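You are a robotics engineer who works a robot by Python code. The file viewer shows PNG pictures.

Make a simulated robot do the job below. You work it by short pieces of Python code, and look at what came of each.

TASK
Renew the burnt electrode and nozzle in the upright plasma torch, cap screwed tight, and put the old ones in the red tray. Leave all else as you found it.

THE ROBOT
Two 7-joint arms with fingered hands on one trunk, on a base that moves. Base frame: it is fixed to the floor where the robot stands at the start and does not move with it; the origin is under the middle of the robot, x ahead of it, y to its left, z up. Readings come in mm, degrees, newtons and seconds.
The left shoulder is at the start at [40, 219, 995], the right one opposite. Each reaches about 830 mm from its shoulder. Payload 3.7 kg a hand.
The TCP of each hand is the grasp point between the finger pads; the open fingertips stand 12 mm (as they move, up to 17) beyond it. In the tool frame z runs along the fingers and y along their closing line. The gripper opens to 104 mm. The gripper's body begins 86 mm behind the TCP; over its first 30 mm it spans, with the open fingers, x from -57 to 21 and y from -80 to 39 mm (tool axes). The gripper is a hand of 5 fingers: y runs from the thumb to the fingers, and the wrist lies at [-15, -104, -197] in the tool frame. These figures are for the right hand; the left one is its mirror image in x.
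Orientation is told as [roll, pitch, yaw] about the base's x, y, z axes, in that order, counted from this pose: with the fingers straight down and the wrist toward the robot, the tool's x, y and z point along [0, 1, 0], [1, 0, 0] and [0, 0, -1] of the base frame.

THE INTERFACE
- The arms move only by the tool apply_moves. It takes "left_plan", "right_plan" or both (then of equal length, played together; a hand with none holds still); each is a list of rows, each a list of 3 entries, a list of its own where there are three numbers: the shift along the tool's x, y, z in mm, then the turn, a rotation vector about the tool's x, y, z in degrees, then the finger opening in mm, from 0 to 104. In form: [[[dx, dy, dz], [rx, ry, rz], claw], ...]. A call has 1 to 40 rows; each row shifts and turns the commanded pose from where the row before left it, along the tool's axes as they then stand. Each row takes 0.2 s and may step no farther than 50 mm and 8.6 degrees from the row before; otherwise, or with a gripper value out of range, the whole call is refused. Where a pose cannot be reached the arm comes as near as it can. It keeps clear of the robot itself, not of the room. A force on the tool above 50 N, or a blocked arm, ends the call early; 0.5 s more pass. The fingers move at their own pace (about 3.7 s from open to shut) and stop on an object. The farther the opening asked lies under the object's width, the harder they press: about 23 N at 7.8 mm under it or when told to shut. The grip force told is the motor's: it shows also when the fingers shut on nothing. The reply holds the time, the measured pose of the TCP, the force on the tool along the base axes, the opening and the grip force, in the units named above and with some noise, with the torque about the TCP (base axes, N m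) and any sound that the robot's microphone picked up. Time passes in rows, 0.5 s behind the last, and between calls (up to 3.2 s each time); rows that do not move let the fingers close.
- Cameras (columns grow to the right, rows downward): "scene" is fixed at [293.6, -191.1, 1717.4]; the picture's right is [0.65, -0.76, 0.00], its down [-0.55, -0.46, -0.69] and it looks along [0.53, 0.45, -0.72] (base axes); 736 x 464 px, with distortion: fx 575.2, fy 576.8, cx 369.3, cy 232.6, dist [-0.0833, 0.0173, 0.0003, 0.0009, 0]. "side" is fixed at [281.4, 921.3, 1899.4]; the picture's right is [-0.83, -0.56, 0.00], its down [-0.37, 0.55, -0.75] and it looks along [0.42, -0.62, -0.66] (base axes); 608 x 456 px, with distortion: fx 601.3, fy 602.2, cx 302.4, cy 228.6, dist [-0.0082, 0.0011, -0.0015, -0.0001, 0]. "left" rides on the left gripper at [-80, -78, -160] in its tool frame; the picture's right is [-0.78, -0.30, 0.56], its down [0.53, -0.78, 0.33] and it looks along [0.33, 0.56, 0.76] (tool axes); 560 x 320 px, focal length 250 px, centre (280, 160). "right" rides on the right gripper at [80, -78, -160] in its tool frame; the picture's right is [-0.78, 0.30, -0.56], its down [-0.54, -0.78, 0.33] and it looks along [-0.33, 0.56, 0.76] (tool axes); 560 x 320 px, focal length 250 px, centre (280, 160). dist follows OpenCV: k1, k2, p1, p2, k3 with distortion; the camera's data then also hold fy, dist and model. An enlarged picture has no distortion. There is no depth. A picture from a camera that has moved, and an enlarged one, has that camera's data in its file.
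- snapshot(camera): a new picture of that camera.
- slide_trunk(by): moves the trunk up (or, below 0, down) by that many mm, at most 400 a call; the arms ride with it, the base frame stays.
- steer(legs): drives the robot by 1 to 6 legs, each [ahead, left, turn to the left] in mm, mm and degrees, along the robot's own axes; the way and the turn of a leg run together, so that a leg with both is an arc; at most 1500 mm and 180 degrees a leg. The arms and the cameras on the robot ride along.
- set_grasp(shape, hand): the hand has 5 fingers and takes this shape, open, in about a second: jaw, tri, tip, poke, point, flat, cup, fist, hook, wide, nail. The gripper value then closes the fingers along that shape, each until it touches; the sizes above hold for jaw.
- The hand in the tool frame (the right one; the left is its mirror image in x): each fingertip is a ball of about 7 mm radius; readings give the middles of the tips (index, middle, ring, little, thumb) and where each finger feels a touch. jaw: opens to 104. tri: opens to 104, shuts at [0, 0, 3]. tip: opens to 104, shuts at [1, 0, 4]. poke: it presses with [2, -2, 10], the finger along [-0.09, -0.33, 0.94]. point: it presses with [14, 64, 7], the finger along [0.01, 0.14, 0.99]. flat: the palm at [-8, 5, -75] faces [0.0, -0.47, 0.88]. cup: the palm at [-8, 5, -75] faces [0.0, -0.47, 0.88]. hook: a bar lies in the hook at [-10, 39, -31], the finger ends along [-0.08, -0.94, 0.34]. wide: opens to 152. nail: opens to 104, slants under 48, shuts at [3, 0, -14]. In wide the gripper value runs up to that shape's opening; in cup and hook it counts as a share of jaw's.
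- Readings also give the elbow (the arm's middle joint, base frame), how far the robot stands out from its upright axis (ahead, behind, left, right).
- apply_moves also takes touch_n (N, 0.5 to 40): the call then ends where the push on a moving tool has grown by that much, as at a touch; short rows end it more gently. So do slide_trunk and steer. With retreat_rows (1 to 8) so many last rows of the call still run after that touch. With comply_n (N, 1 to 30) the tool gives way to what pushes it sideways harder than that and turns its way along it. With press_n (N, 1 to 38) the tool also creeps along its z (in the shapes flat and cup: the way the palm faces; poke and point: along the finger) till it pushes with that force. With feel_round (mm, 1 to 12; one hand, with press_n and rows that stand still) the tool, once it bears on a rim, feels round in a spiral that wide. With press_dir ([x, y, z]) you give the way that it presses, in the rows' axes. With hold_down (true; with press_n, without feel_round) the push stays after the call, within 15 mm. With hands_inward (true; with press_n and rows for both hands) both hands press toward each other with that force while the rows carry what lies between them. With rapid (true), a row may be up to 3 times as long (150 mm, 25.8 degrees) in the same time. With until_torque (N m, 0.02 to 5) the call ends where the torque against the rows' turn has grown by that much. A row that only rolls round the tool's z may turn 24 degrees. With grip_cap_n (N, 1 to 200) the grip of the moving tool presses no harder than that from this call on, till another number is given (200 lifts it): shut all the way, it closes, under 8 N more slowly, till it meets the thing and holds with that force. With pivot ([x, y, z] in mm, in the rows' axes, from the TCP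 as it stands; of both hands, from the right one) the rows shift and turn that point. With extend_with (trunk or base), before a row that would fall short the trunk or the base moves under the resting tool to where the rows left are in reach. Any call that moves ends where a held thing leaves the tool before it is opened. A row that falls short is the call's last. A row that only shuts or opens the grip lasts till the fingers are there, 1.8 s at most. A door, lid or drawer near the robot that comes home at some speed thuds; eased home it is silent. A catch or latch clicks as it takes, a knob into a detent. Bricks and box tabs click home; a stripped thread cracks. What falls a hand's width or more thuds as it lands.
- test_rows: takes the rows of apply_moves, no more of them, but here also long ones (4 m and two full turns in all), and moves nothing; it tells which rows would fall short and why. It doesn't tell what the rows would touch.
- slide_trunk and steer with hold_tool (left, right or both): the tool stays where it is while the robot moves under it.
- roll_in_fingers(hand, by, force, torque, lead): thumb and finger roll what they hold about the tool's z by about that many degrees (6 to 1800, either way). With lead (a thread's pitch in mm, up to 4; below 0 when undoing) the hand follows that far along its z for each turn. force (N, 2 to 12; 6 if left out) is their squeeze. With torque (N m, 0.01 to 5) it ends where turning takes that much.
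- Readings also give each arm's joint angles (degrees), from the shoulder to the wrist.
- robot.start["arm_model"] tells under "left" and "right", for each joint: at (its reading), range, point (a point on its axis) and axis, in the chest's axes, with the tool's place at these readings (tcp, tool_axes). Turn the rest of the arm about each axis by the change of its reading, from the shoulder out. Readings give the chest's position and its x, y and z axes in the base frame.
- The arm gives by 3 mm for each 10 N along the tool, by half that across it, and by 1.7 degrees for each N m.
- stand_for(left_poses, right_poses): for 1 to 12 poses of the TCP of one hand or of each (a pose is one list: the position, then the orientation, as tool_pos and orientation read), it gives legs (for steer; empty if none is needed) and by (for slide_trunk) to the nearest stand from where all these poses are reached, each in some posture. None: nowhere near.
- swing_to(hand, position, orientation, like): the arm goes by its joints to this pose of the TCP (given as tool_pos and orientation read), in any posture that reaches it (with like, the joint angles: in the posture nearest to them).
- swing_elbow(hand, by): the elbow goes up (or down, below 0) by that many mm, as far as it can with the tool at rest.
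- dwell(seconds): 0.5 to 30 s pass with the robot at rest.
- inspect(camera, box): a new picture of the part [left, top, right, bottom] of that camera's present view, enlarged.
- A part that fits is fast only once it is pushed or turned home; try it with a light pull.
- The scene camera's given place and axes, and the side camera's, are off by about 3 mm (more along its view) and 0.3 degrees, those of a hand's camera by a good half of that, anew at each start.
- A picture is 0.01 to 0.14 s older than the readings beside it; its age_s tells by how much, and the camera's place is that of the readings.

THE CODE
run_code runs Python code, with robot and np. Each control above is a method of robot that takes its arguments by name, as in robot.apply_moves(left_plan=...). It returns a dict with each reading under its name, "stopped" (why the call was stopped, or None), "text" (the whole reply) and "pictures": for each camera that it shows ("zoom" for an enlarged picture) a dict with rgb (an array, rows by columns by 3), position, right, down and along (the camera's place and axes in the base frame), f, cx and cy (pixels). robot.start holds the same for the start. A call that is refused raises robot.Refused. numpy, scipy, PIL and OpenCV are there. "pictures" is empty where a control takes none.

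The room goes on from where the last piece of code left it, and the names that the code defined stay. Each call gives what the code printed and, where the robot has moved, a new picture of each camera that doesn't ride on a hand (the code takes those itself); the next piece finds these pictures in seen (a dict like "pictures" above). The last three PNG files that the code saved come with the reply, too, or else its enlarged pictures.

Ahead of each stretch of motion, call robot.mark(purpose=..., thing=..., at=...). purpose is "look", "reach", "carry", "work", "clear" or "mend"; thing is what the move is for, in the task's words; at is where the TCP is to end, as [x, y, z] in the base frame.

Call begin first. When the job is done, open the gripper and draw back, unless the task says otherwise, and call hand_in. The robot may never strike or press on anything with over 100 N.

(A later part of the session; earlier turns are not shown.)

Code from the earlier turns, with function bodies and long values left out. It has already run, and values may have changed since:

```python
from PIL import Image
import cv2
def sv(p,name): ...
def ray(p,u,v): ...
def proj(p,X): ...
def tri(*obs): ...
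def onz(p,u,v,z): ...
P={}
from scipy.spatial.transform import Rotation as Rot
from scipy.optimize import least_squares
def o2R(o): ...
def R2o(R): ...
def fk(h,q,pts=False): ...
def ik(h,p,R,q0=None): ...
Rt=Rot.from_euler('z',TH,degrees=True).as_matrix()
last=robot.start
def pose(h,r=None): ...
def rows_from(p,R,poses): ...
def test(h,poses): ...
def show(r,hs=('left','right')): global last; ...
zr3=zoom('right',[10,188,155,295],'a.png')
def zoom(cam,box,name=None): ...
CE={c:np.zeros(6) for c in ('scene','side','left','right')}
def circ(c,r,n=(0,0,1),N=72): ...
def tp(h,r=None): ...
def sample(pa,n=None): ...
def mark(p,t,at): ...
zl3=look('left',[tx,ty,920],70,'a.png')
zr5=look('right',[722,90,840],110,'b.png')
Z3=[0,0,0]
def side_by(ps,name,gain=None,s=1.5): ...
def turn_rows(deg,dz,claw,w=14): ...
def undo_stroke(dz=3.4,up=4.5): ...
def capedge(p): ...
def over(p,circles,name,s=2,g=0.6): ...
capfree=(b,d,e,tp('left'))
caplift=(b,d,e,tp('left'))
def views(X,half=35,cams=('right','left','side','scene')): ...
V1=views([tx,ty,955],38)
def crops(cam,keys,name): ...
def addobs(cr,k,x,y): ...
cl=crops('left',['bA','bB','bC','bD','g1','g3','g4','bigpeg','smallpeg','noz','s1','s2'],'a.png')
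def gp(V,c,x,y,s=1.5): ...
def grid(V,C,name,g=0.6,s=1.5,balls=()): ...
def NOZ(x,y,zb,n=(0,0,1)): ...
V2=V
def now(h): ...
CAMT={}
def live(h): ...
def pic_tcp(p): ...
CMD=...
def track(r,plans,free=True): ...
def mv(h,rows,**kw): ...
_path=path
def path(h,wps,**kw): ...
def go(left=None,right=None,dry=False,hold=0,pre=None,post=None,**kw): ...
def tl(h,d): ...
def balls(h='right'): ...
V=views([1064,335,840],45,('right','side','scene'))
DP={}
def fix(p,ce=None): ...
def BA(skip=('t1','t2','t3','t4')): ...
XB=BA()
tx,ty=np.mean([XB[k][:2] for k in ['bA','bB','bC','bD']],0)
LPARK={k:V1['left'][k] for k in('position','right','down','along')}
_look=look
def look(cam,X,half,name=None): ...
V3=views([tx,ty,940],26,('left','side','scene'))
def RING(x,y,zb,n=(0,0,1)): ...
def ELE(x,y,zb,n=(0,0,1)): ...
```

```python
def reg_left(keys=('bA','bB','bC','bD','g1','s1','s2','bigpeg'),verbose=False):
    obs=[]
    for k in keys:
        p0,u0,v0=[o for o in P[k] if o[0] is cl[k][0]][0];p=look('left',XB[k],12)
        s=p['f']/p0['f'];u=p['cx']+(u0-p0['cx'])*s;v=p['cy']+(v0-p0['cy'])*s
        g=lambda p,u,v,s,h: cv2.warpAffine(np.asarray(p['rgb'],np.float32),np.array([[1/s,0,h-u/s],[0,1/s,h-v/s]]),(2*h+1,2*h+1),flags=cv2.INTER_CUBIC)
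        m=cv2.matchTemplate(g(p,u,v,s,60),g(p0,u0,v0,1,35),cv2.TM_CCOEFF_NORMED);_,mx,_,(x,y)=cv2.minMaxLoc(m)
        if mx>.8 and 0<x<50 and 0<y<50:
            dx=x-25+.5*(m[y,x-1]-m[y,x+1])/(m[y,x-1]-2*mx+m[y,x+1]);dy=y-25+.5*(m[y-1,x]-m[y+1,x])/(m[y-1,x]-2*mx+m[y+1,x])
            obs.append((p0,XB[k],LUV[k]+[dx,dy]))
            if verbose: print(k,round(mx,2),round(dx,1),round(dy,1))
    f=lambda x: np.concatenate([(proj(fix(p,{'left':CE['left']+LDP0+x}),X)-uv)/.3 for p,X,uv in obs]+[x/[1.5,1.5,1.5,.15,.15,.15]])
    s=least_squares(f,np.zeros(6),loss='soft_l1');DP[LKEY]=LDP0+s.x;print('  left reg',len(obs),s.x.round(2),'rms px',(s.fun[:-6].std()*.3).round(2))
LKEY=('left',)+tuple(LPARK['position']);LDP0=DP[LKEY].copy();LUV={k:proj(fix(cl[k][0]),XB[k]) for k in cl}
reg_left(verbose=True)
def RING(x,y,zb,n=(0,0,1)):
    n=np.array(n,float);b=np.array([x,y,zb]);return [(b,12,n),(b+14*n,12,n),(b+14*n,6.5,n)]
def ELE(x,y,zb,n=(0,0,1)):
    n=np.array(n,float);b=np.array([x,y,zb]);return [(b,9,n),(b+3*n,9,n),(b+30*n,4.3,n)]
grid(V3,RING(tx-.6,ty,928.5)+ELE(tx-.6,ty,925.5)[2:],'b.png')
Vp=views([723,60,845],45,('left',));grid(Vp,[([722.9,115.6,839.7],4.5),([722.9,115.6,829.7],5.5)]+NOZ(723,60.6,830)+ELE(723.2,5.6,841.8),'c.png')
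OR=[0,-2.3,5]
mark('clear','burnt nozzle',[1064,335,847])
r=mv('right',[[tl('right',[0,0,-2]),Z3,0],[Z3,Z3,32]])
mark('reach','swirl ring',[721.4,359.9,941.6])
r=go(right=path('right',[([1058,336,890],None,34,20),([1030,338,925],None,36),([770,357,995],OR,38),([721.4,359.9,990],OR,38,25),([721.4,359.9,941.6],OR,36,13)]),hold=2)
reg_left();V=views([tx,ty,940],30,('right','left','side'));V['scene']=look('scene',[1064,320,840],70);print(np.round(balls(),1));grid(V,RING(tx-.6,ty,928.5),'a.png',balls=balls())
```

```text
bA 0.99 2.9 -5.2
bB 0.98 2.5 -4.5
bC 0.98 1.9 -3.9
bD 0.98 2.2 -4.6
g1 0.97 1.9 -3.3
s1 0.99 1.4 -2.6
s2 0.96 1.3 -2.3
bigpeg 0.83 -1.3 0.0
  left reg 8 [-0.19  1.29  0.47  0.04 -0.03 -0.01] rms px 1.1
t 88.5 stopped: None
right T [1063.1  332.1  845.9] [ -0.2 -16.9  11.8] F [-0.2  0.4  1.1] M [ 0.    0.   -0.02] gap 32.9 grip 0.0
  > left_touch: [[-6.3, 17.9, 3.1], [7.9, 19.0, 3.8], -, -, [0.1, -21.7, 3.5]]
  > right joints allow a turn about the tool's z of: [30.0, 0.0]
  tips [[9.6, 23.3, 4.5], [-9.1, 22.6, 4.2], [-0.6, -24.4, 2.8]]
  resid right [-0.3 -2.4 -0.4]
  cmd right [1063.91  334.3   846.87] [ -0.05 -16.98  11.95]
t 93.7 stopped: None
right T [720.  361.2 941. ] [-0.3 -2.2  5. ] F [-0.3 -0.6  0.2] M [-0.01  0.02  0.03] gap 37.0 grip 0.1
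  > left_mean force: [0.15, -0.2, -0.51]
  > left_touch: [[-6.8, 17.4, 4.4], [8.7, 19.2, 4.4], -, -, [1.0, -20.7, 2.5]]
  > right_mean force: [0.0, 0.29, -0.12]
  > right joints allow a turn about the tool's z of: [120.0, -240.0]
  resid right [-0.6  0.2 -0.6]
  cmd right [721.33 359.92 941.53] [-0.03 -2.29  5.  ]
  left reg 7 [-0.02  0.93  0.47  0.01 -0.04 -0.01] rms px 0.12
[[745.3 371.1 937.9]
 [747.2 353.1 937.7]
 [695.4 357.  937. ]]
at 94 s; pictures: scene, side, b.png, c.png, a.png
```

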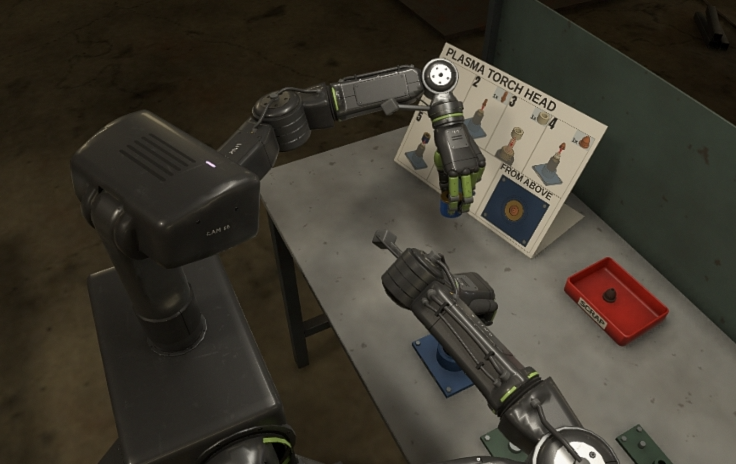

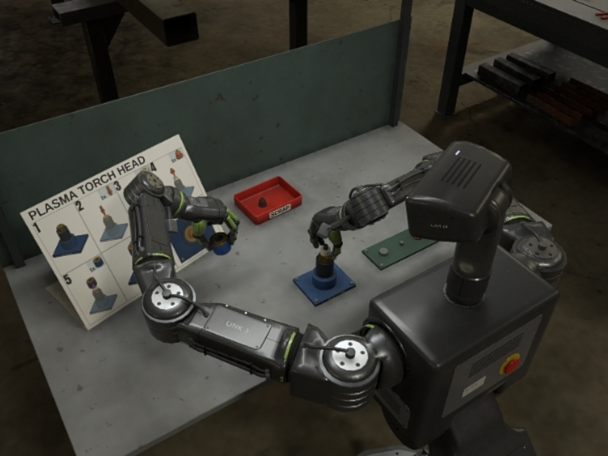

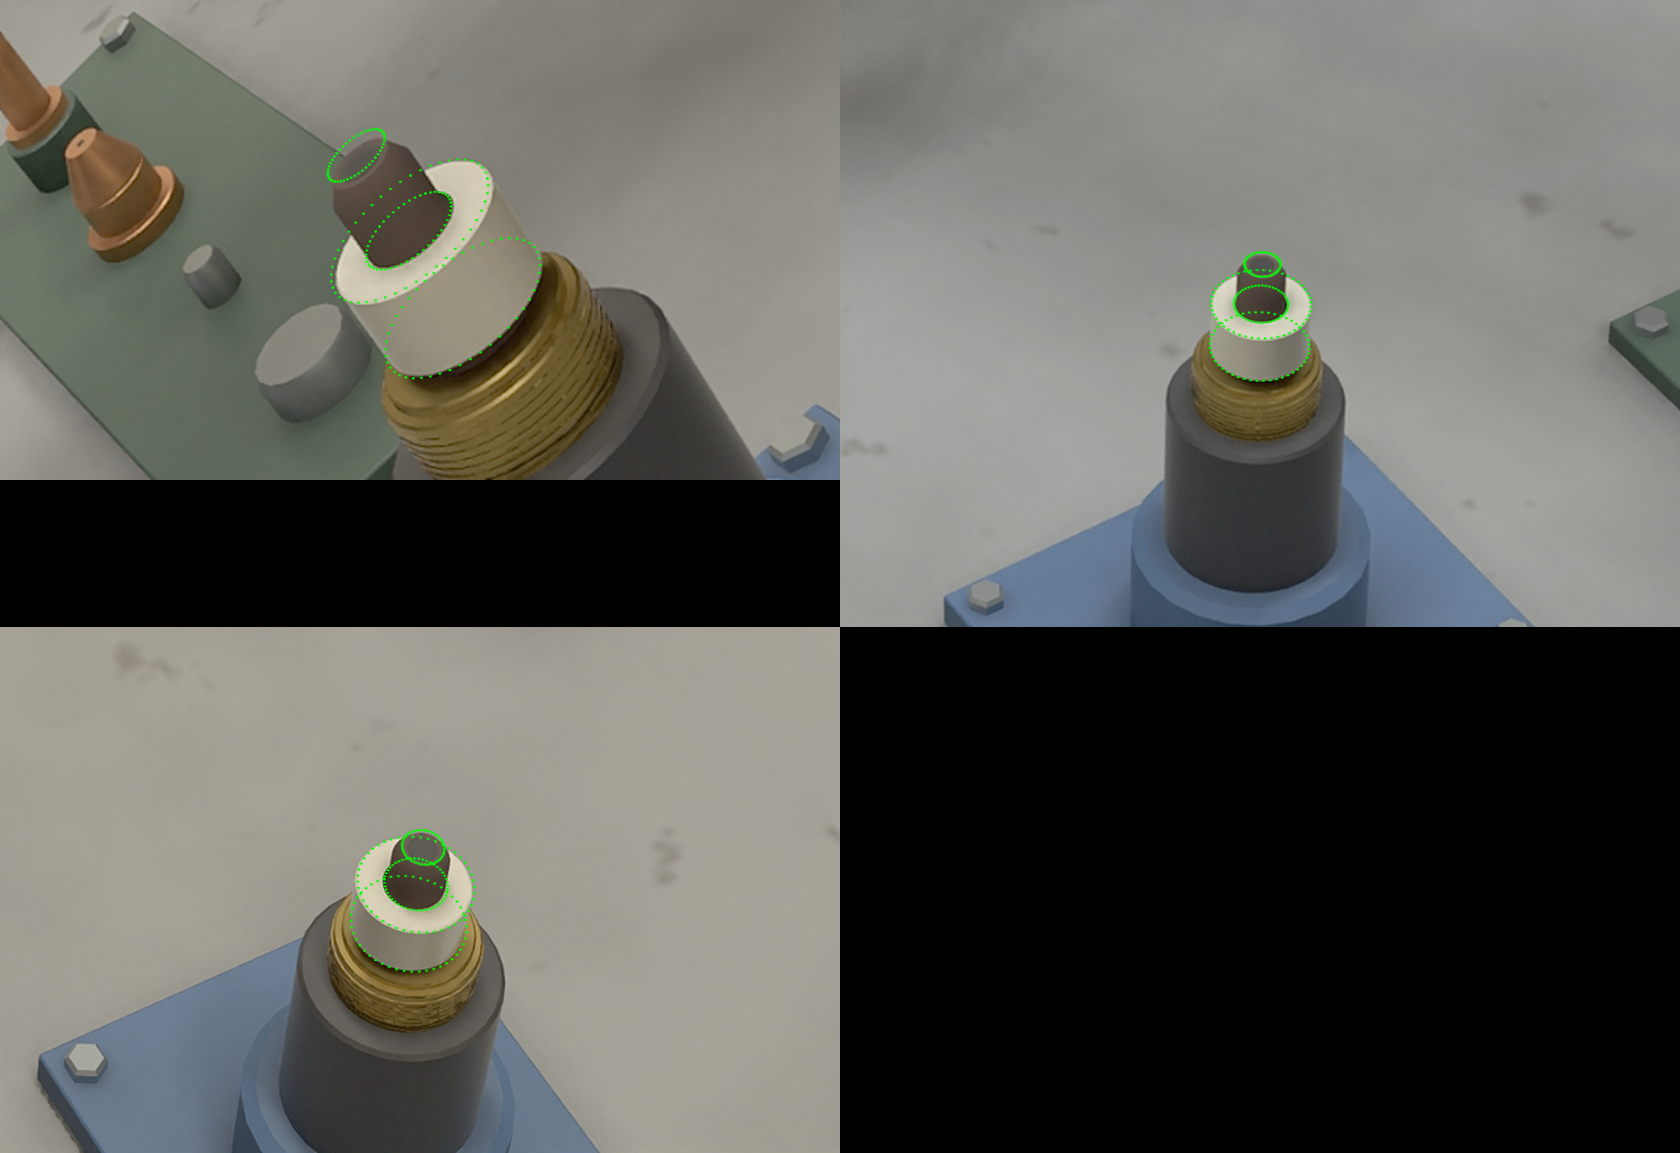

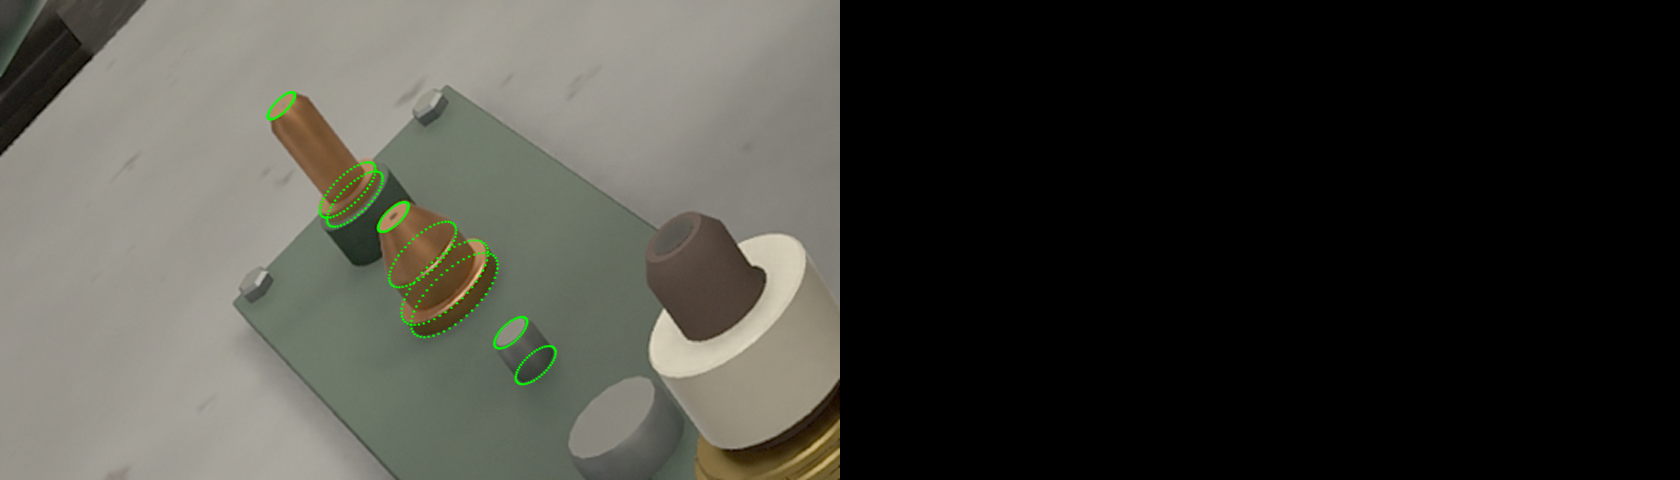

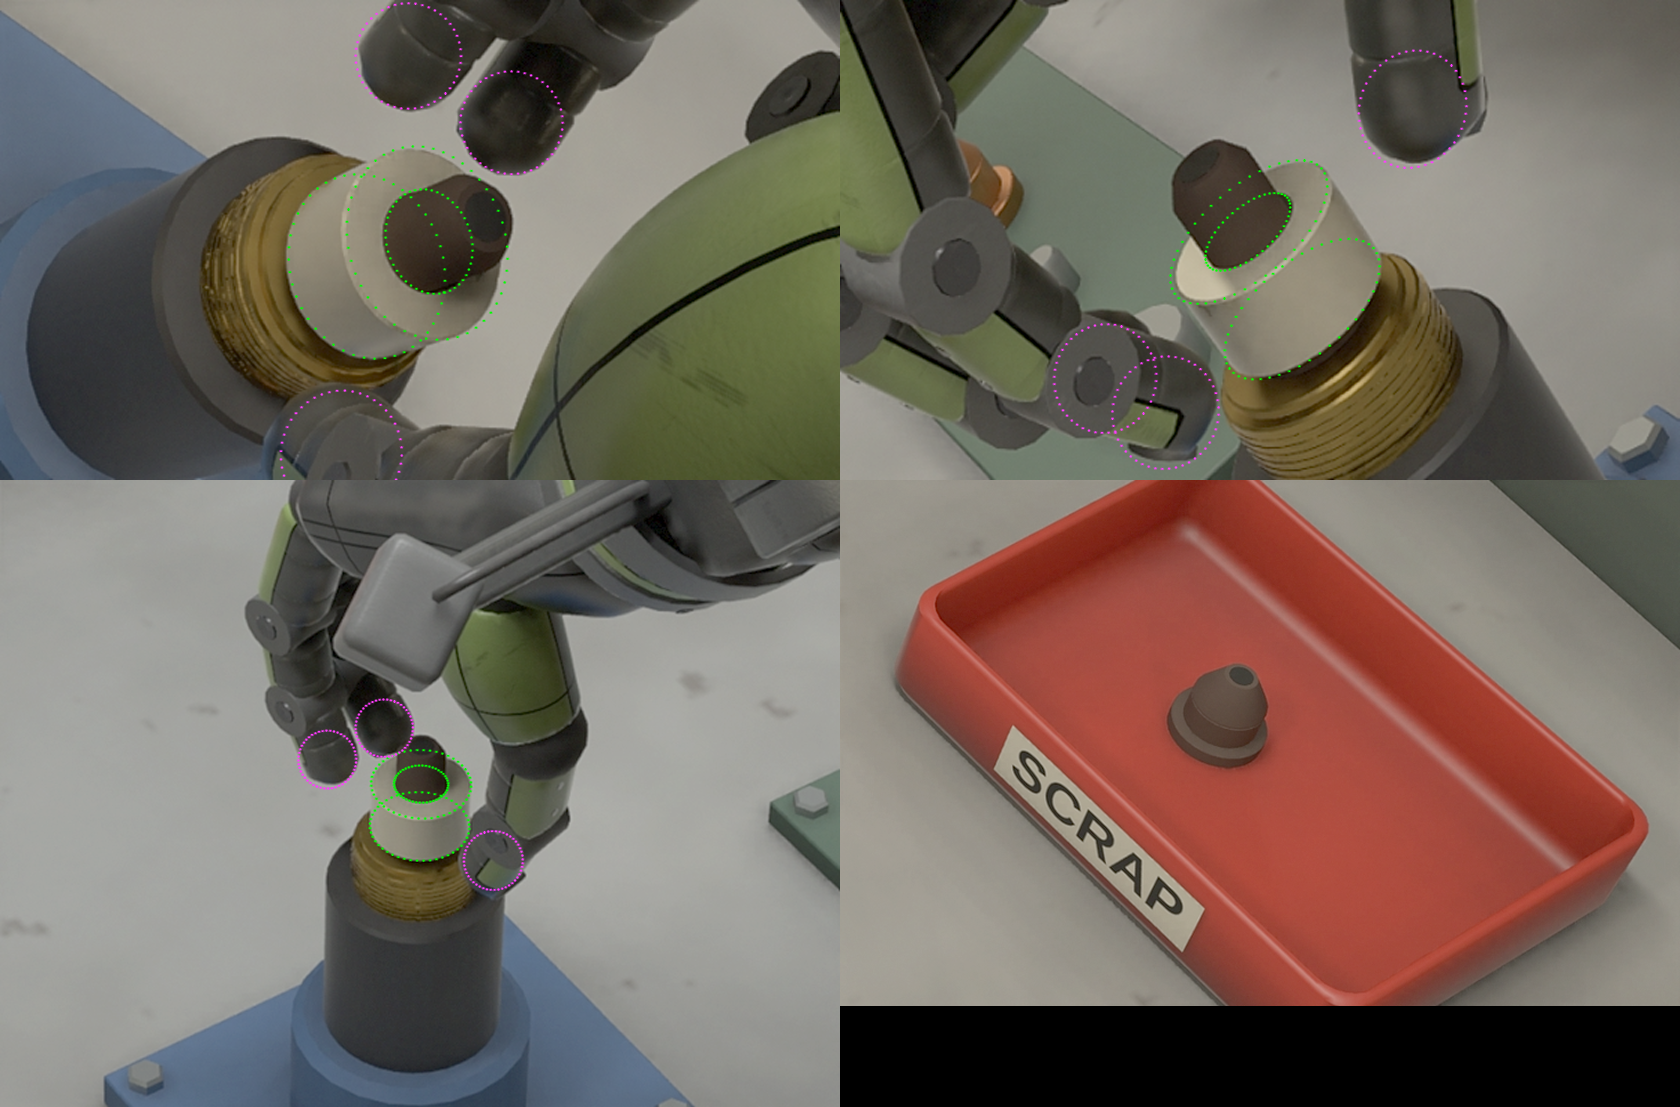

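```python
mark('reach','swirl ring',[721.4,359.9,941.5])
r=mv('right',[[Z3,Z3,0],[Z3,Z3,0]],grip_cap_n=6)
V=views([tx,ty,940],30,('right','left','side'));print(np.round(balls(),1));grid(V,RING(tx-.6,ty,928.5),'a.png')
```

```text
t 95.4 stopped: None
right T [720.3 361.1 941. ] [-0.3 -2.2  5. ] F [0.3 0.6 0.3] M [ 0.01 -0.01  0.01] gap 18.7 grip 4.3
  > left_mean force: [-0.06, -0.16, -0.82]
  > left_touch: [[-6.8, 17.7, 3.2], [8.0, 18.9, 3.3], -, -, [0.1, -20.4, 3.5]]
  > right_mean force: [0.28, -0.28, 0.08]
  > right_touch: [[4.8, 10.7, 4.2], [-6.5, 10.2, 4.1], -, -, [0.6, -12.4, 3.0]]
  > right joints allow a turn about the tool's z of: [120.0, -240.0]
  tips [[8.4, 16.2, 3.9], [-7.4, 15.3, 3.8], [0.2, -17.5, 3.2]]
  resid right [-0.3  0.  -0.5]
  cmd right [721.3  359.92 941.48] [-0.06 -2.28  5.  ]
[[736.8 369.7 938.2]
 [737.3 353.9 938.3]
 [704.  358.6 937.6]]
at 95 s; pictures: scene, side, a.png
```

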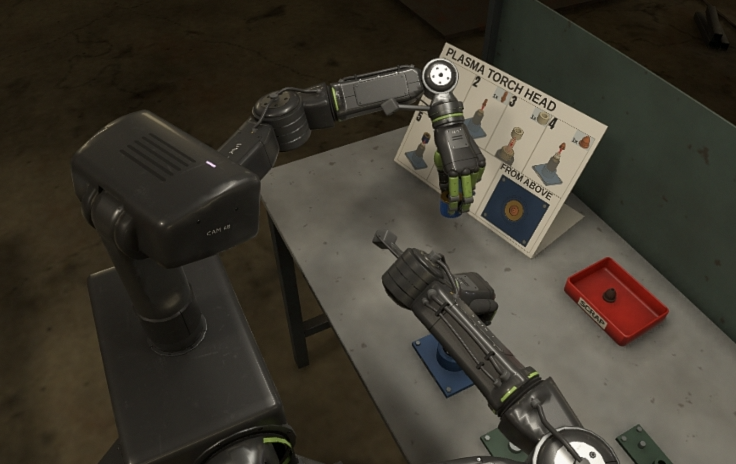

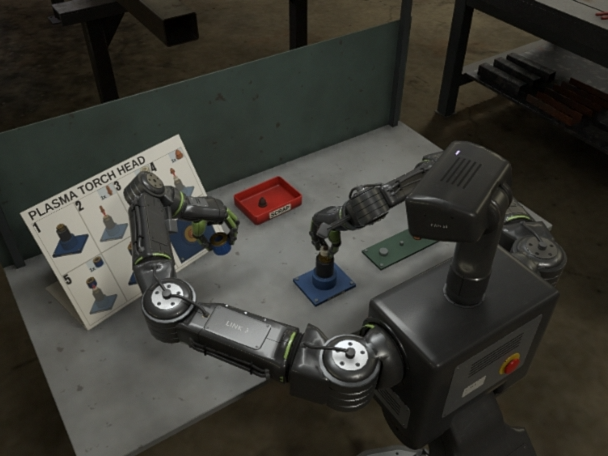

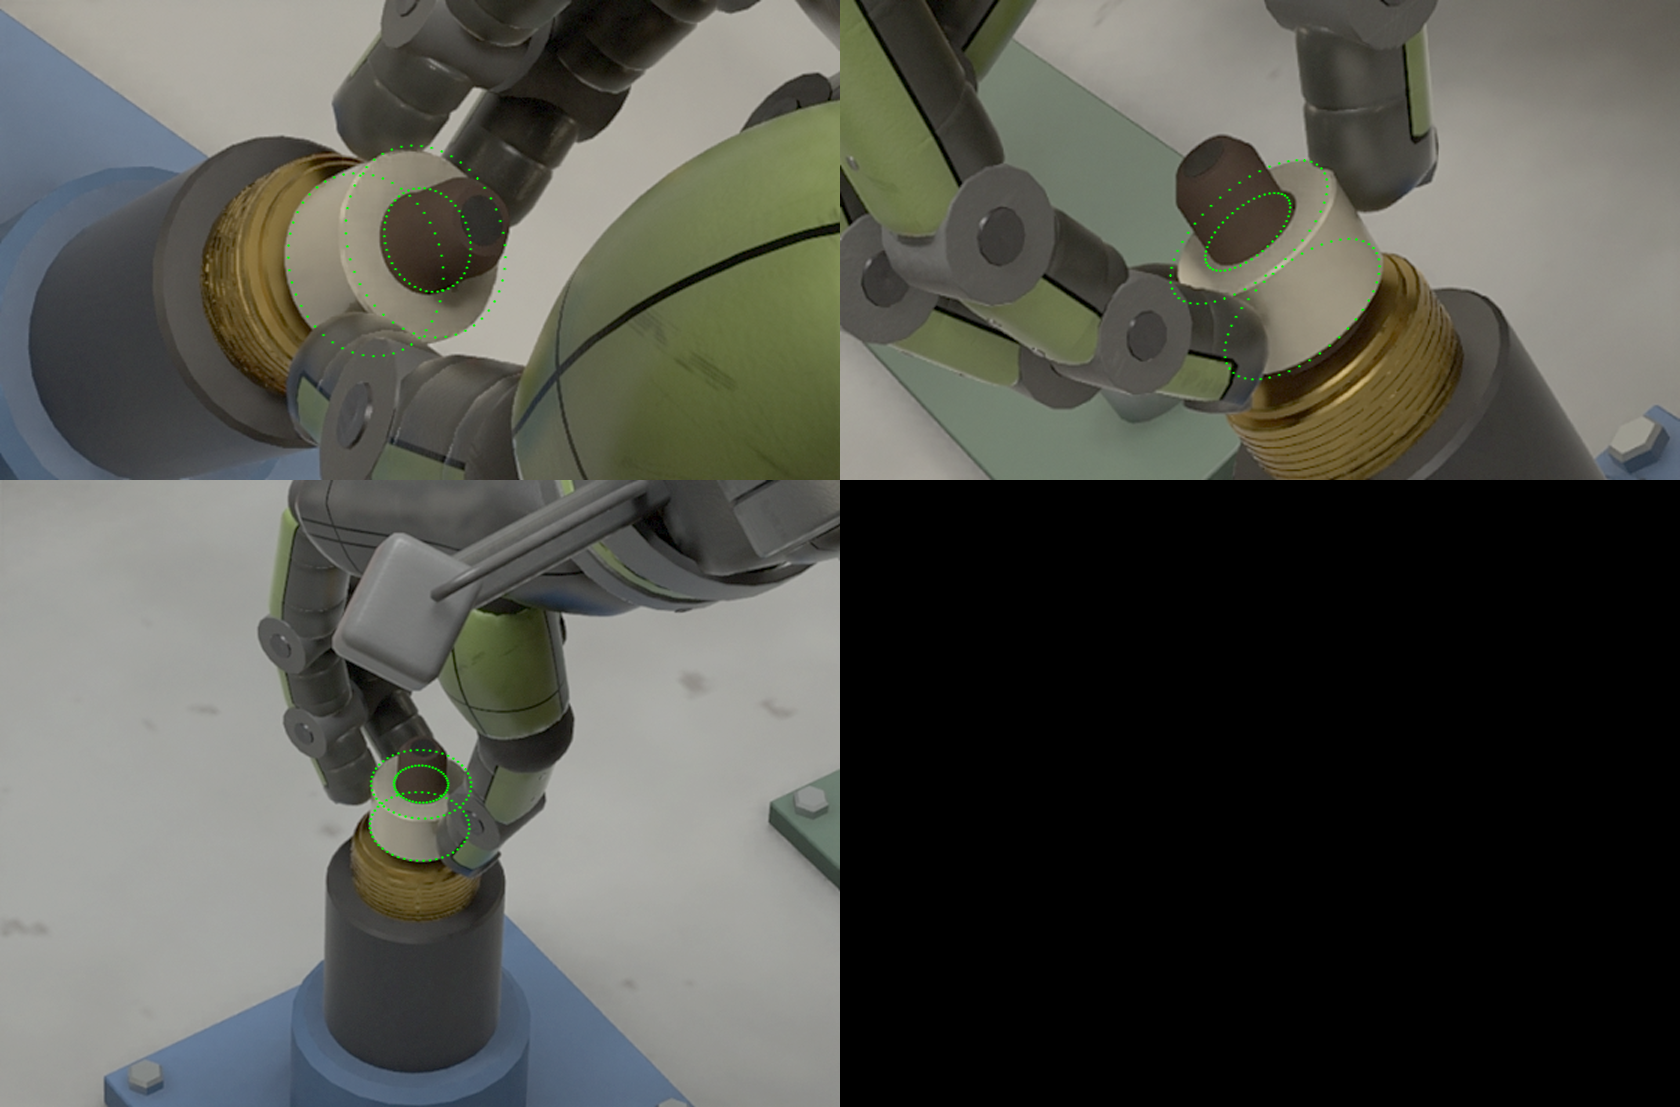

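```python
mark('carry','swirl ring',[722.3,359.9,978])
r=mv('right',[[tl('right',d),Z3,0] for d in ([.7,0,1],[.3,0,3],[0,0,5],[0,0,6],[0,0,6],[0,0,6],[0,0,6],[0,0,3.5])])
reg_left();V=views([tx,ty,955],36,('right','left','side'));p=CMD['right'][0];grid(V,RING(p[0],p[1],p[2]-13)+ELE(tx,ty,925.5),'a.png');V4=V
```

```text
t 97.3 stopped: None
right T [722.9 359.3 978.6] [-0.3 -2.2  5. ] F [-0.2  0.7  0. ] M [ 0.01 -0.01 -0.02] gap 18.0 grip 4.3
  > left_touch: [[-6.4, 18.7, 4.5], [7.9, 18.7, 3.9], -, -, [0.1, -20.8, 2.8]]
  > right_touch: [[4.8, 11.2, 4.4], [-6.7, 10.4, 4.1], -, -, [0.3, -12.8, 2.8]]
  > right joints allow a turn about the tool's z of: [120.0, -230.0]
  tips [[8.2, 14.6, 3.2], [-7.4, 15.3, 3.8], [0.2, -17.5, 3.2]]
  resid right [ 0.9 -1.2  0.3]
  cmd right [722.38 359.82 978.  ] [-0.08 -2.27  5.  ]
  left reg 8 [ 0.01  0.75  0.59  0.01 -0.05 -0.  ] rms px 0.1
at 97 s; pictures: scene, side, a.png
```

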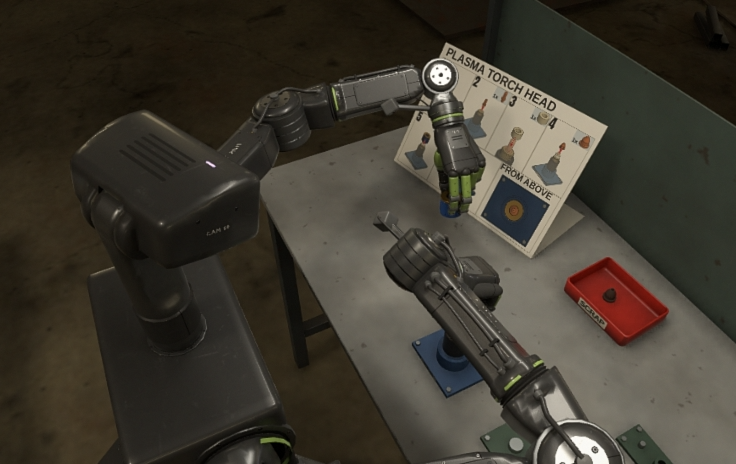

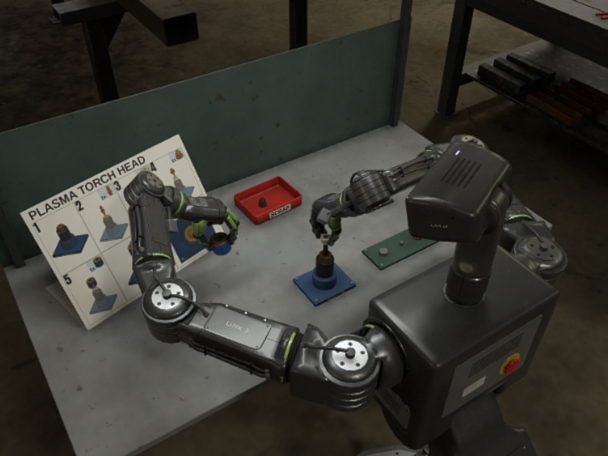

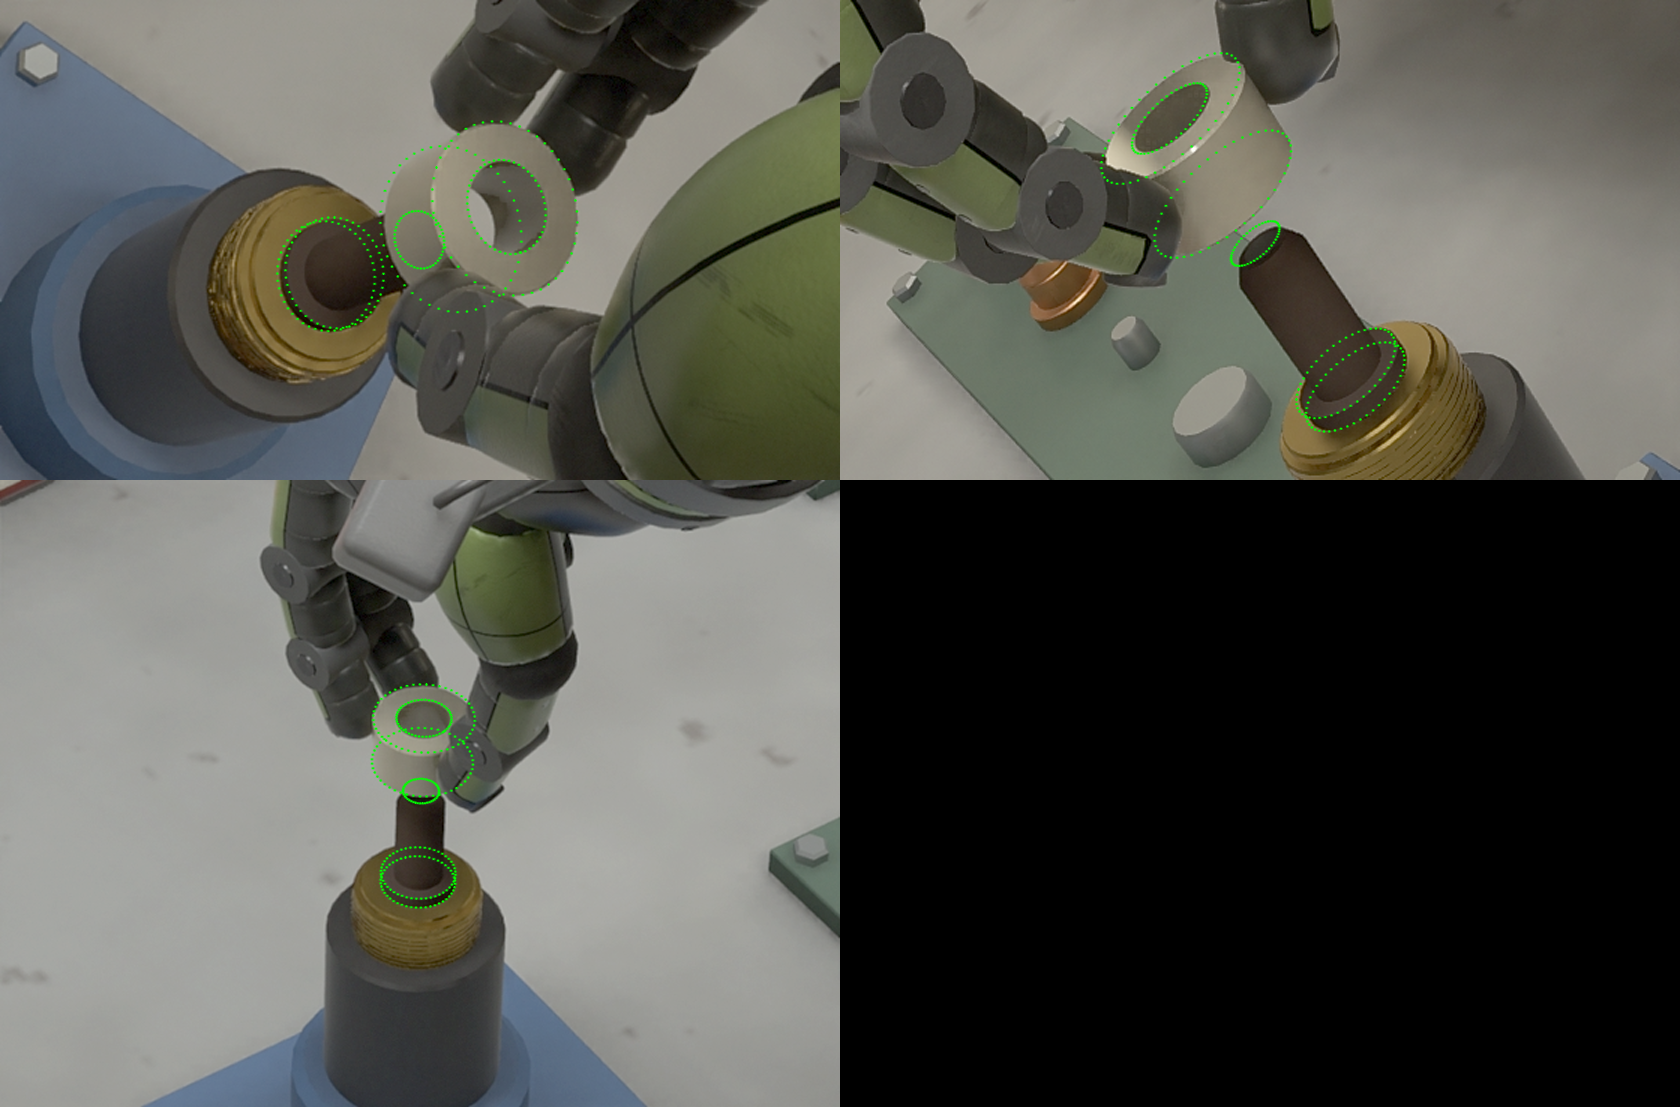

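```python
PEG=np.array([722.9,115.6,829.7])
mark('carry','swirl ring',[722.9,115.6,843])
r=go(right=path('right',[([722.5,320,985],OR,0),([722.9,125,915],OR,0),([722.9,115.6,880],OR,0,20),([722.9,115.6,857],OR,0,12)]),hold=2)
reg_left();V=views([723,115.6,848],28,('right','left','side'));p=CMD['right'][0];PEGC=[([722.9,115.6,839.7],4.5),([722.9,115.6,829.7],5.5)]
V['scene']=look('scene',[tx,ty,940],25)
grid(V,RING(p[0],p[1],p[2]-13)+PEGC+ELE(tx,ty,925.5),'a.png');V5=V
```

```text
t 101.7 stopped: None
right T [722.  116.4 854.9] [-0.1 -2.2  5. ] F [-0.3 -0.2  0.9] M [-0.01 -0.04  0.04] gap 17.6 grip 6.4
  > left_mean force: [0.01, 0.02, -0.62]
  > left_touch: [[-6.8, 17.9, 4.3], [8.4, 18.9, 4.5], -, -, [0.0, -20.5, 2.8]]
  > right_mean force: [0.07, -0.05, 0.04]
  > right_touch: [[6.0, 11.4, 3.5], [-6.6, 10.6, 4.2], -, -, [0.7, -12.3, 3.7]]
  > right joints allow a turn about the tool's z of: [110.0, -220.0]
  resid right [-1.2  0.3 -1.4]
  cmd right [722.8  115.62 856.88] [-0.01 -2.29  5.  ]
  left reg 8 [-0.44 -0.05  1.18 -0.01  0.   -0.02] rms px 0.18
at 102 s; pictures: scene, side, a.png
```

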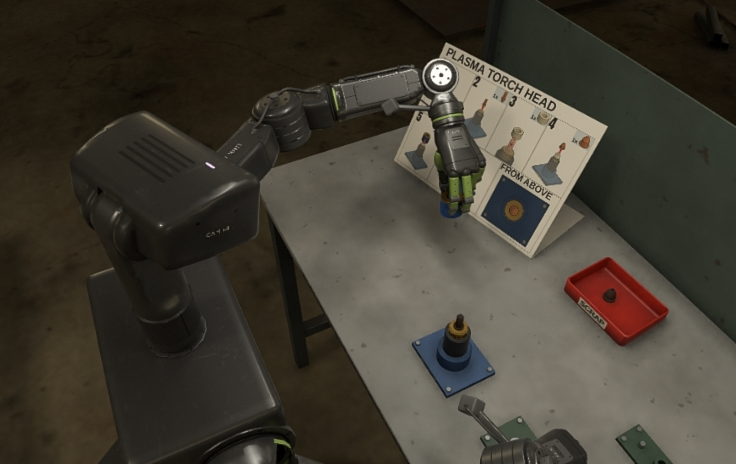

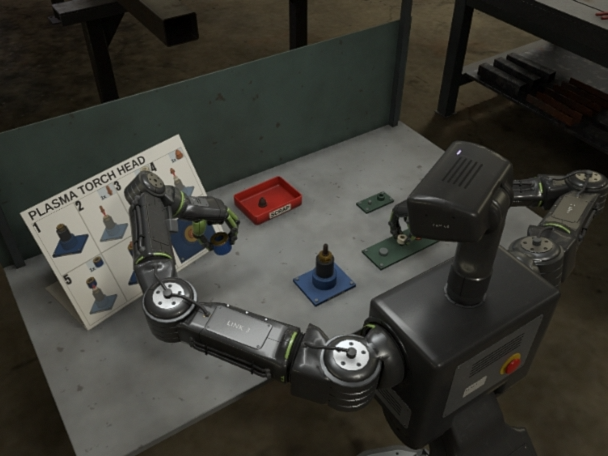

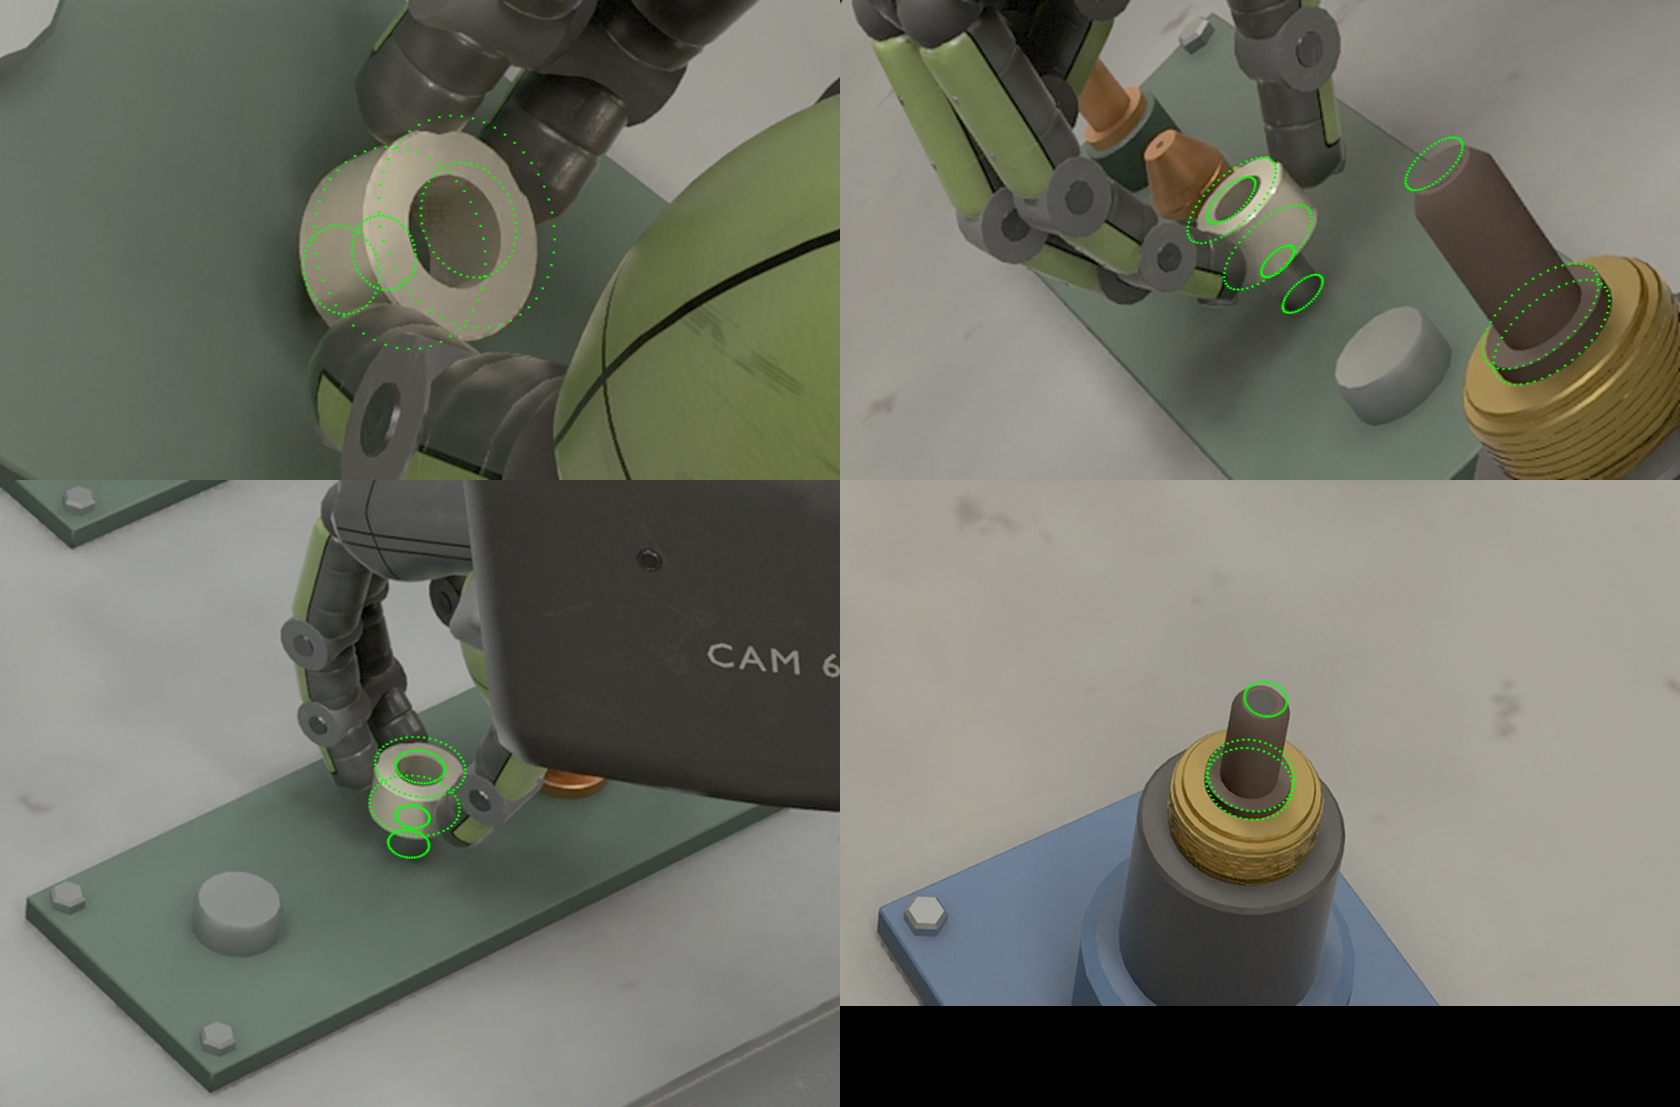

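```python
MOD={'ring':dict(prof=[(12,0.3),(12,13.7)],circ=[(12,0.3),(11.8,13.9),(6.5,14)]),
 'ele':dict(prof=[(5,-9),(5,0),(8.9,0),(8.9,3),(5.9,3),(5.9,27),(4.3,30)],circ=[(8.9,0),(8.9,3),(5.9,3),(4.3,30)]),
 'noz':dict(prof=[(13,0.2),(13,3.8),(10,4),(10,13),(4.5,24.8)],circ=[(13,0.2),(12.9,3.9),(10,4),(4.5,24.8)]),
 'cap':dict(prof=[(21,0),(21,33.7)],circ=[(21,0),(20.8,33.8),(10.6,34)])}
def axes(n):
    n=np.array(n,float);n/=np.linalg.norm(n);a=np.cross([0,1,0],n);a/=np.linalg.norm(a);return np.array([a,np.cross(n,a),n]).T
def caps(h):
    p,R,_=CMD[h];t=[np.array(last[h+'_fingertips'][i]) for i in (0,1,4)]
    C=[(t[0],t[0]+[0,18,-35],8.3),(t[1],t[1]+[0,18,-35],8.3),(t[2],t[2]+[0,-14,-35],8.8),(t[2]+[0,-6,-14],t[2]+[0,-14,-35],11),(t[2]+[0,-14,-50],np.array([0,-25,-80]),16)]
    return [(p+R@a,p+R@b,r) for a,b,r in C]
def msamples(m,b,n,cam,CP):
    A=axes(n);c=A.T@(cam-b);S=[];Tn=[]
    for r,z in m['circ']:
        t=np.linspace(0,2*np.pi,int(r*7),endpoint=False);S.append(np.c_[r*np.cos(t),r*np.sin(t),0*t+z]);Tn.append(np.c_[-np.sin(t),np.cos(t),0*t])
    for (r1,z1),(r2,z2) in zip(m['prof'][:-1],m['prof'][1:]):
        if z2-z1<2: continue
        s=(r2-r1)/(z2-z1);cs=(r1+s*(c[2]-z1))/np.hypot(*c[:2])
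        if abs(cs)>=1: continue
        for sg in(1,-1):
            t=np.arctan2(c[1],c[0])+sg*np.arccos(cs);z=np.arange(z1+.5,z2-.4,.8);r=r1+s*(z-z1)
            S.append(np.c_[r*np.cos(t),r*np.sin(t),z]);Tn.append(np.tile([s*np.cos(t),s*np.sin(t),1],(len(z),1)))
    S=np.vstack(S);Tn=np.vstack(Tn);d=c-S;d/=np.linalg.norm(d,axis=1)[:,None];Q=S[:,None]+d[:,None]*np.arange(0,100,.7)[None,:,None]
    pr=np.array(m['prof']);vis=~(np.hypot(Q[...,0],Q[...,1])<np.interp(Q[...,2],pr[:,1]+np.arange(len(pr))*1e-4-.1,pr[:,0],left=0,right=0)-.2)[:,1:].any(1)
    Qw=Q@A.T+b
    for a,e,r in CP:
        t=np.clip((Qw-a)@(e-a)/((e-a)@(e-a)),0,1);vis&=~(np.linalg.norm(Qw-a-t[...,None]*(e-a),axis=2)<r).any(1)
    return S[vis],Tn[vis]
def fit(V,name,b,n=(0,0,1),h='right',out=None,extra=(),wins=(1.6,1.1,.7,.5,.4),tilt=.2):
    m=MOD[name];V={c:p for c,p in V.items() if p is not None};Q={c:fix(p) for c,p in V.items()};CP=caps(h) if h else []
    IM={c:cv2.GaussianBlur((255*(np.asarray(p['rgb'],np.float32)/255)**.6),(0,0),1.0) for c,p in V.items()}
    x=np.r_[b,n[0]/n[2],n[1]/n[2],np.zeros(2*len(V))];sg=np.repeat([1.2 if c==h or c=='right' else .2 for c in V],2)
    def sh(x,i,q): return x[5+2*i]*q['right']+x[6+2*i]*q['down']
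    for w in wins:
        O=[]
        for i,(c,q) in enumerate(Q.items()):
            A=axes([x[3],x[4],1]);S,Tn=msamples(m,x[:3],A[:,2],q['position'],CP);X=S@A.T+x[:3]+sh(x,i,q);uv=proj(q,X);t=proj(q,X+.1*Tn@A.T)-uv;t/=np.linalg.norm(t,axis=1)[:,None];nn=np.c_[-t[:,1],t[:,0]]
            sc=q['f']/((x[:3]-q['position'])@q['along']);s=np.arange(-w*sc-1,w*sc+1.01,.25);pts=(uv[:,None]+nn[:,None]*s[None,:,None]-.5).astype(np.float32)
            if len(S)==0: O.append((i,q,S,uv,nn,sc));continue
            pf=cv2.remap(IM[c],pts[...,0],pts[...,1],cv2.INTER_CUBIC);g=np.linalg.norm(pf[:,4:]-pf[:,:-4],axis=2);s=s[2:-2];j=(g*np.exp(-.5*(s/(1.3*w*sc))**2)).argmax(1);ok=(g[np.arange(len(j)),j]>2.0)&(j>0)&(j<len(s)-1)
            O.append((i,q,S[ok],(uv+nn*s[j][:,None])[ok],nn[ok],sc))
        def f(x):
            A=axes([x[3],x[4],1]);return np.concatenate([((proj(q,S@A.T+x[:3]+sh(x,i,q))-uv)*nn).sum(1)/sc/.2 for i,q,S,uv,nn,sc in O]+[np.tile(x[5:]/sg/3,40),x[3:5]/tilt])
        x=least_squares(f,x,loss='cauchy').x
    A=axes([x[3],x[4],1]);print(name,'base',x[:3].round(2),'tilt deg (u,v)',np.degrees(x[3:5]).round(1),'shifts',x[5:].round(2),[len(o[2]) for o in O])
    if out:
        ims=[]
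        for (i,q,S,uv,nn,sc),p in zip(O,V.values()):
            k=840/p['rgb'].shape[1];im=cv2.resize((255*(np.asarray(p['rgb'],float)/255)**.6).astype(np.uint8),None,fx=k,fy=k,interpolation=cv2.INTER_CUBIC)
            S,_=msamples(m,x[:3],A[:,2],q['position'],CP)
            for X,col in [(S@A.T+x[:3],(0,255,0))]+[(circ(*e,N=40),(0,255,255)) for e in extra]:
                for u in proj(q,X+sh(x,i,q)): cv2.circle(im,(int((u[0]*k-.5)*16),int((u[1]*k-.5)*16)),10,col,-1,cv2.LINE_AA,4)
            y0=max(0,(im.shape[0]-480)//2);im=im[y0:y0+480,:840];ims.append(np.pad(im,((0,480-im.shape[0]),(0,840-im.shape[1]),(0,0))))
        if len(ims)%2: ims.append(ims[0]*0)
        Image.fromarray(np.vstack([np.hstack(ims[i:i+2]) for i in range(0,len(ims),2)])).save(out)
    return x[:3],A[:,2]
V5.pop('scene');b,n=fit(V5,'ring',[722.1,115.8,843.3],out='a.png',extra=PEGC)
```

```text
ring base [721.63 116.89 843.65] tilt deg (u,v) [ 0.1 -0.7] shifts [-0.4   0.91  0.01 -0.03 -0.05 -0.02] [141, 134, 134]
at 102 s; pictures: a.png
```

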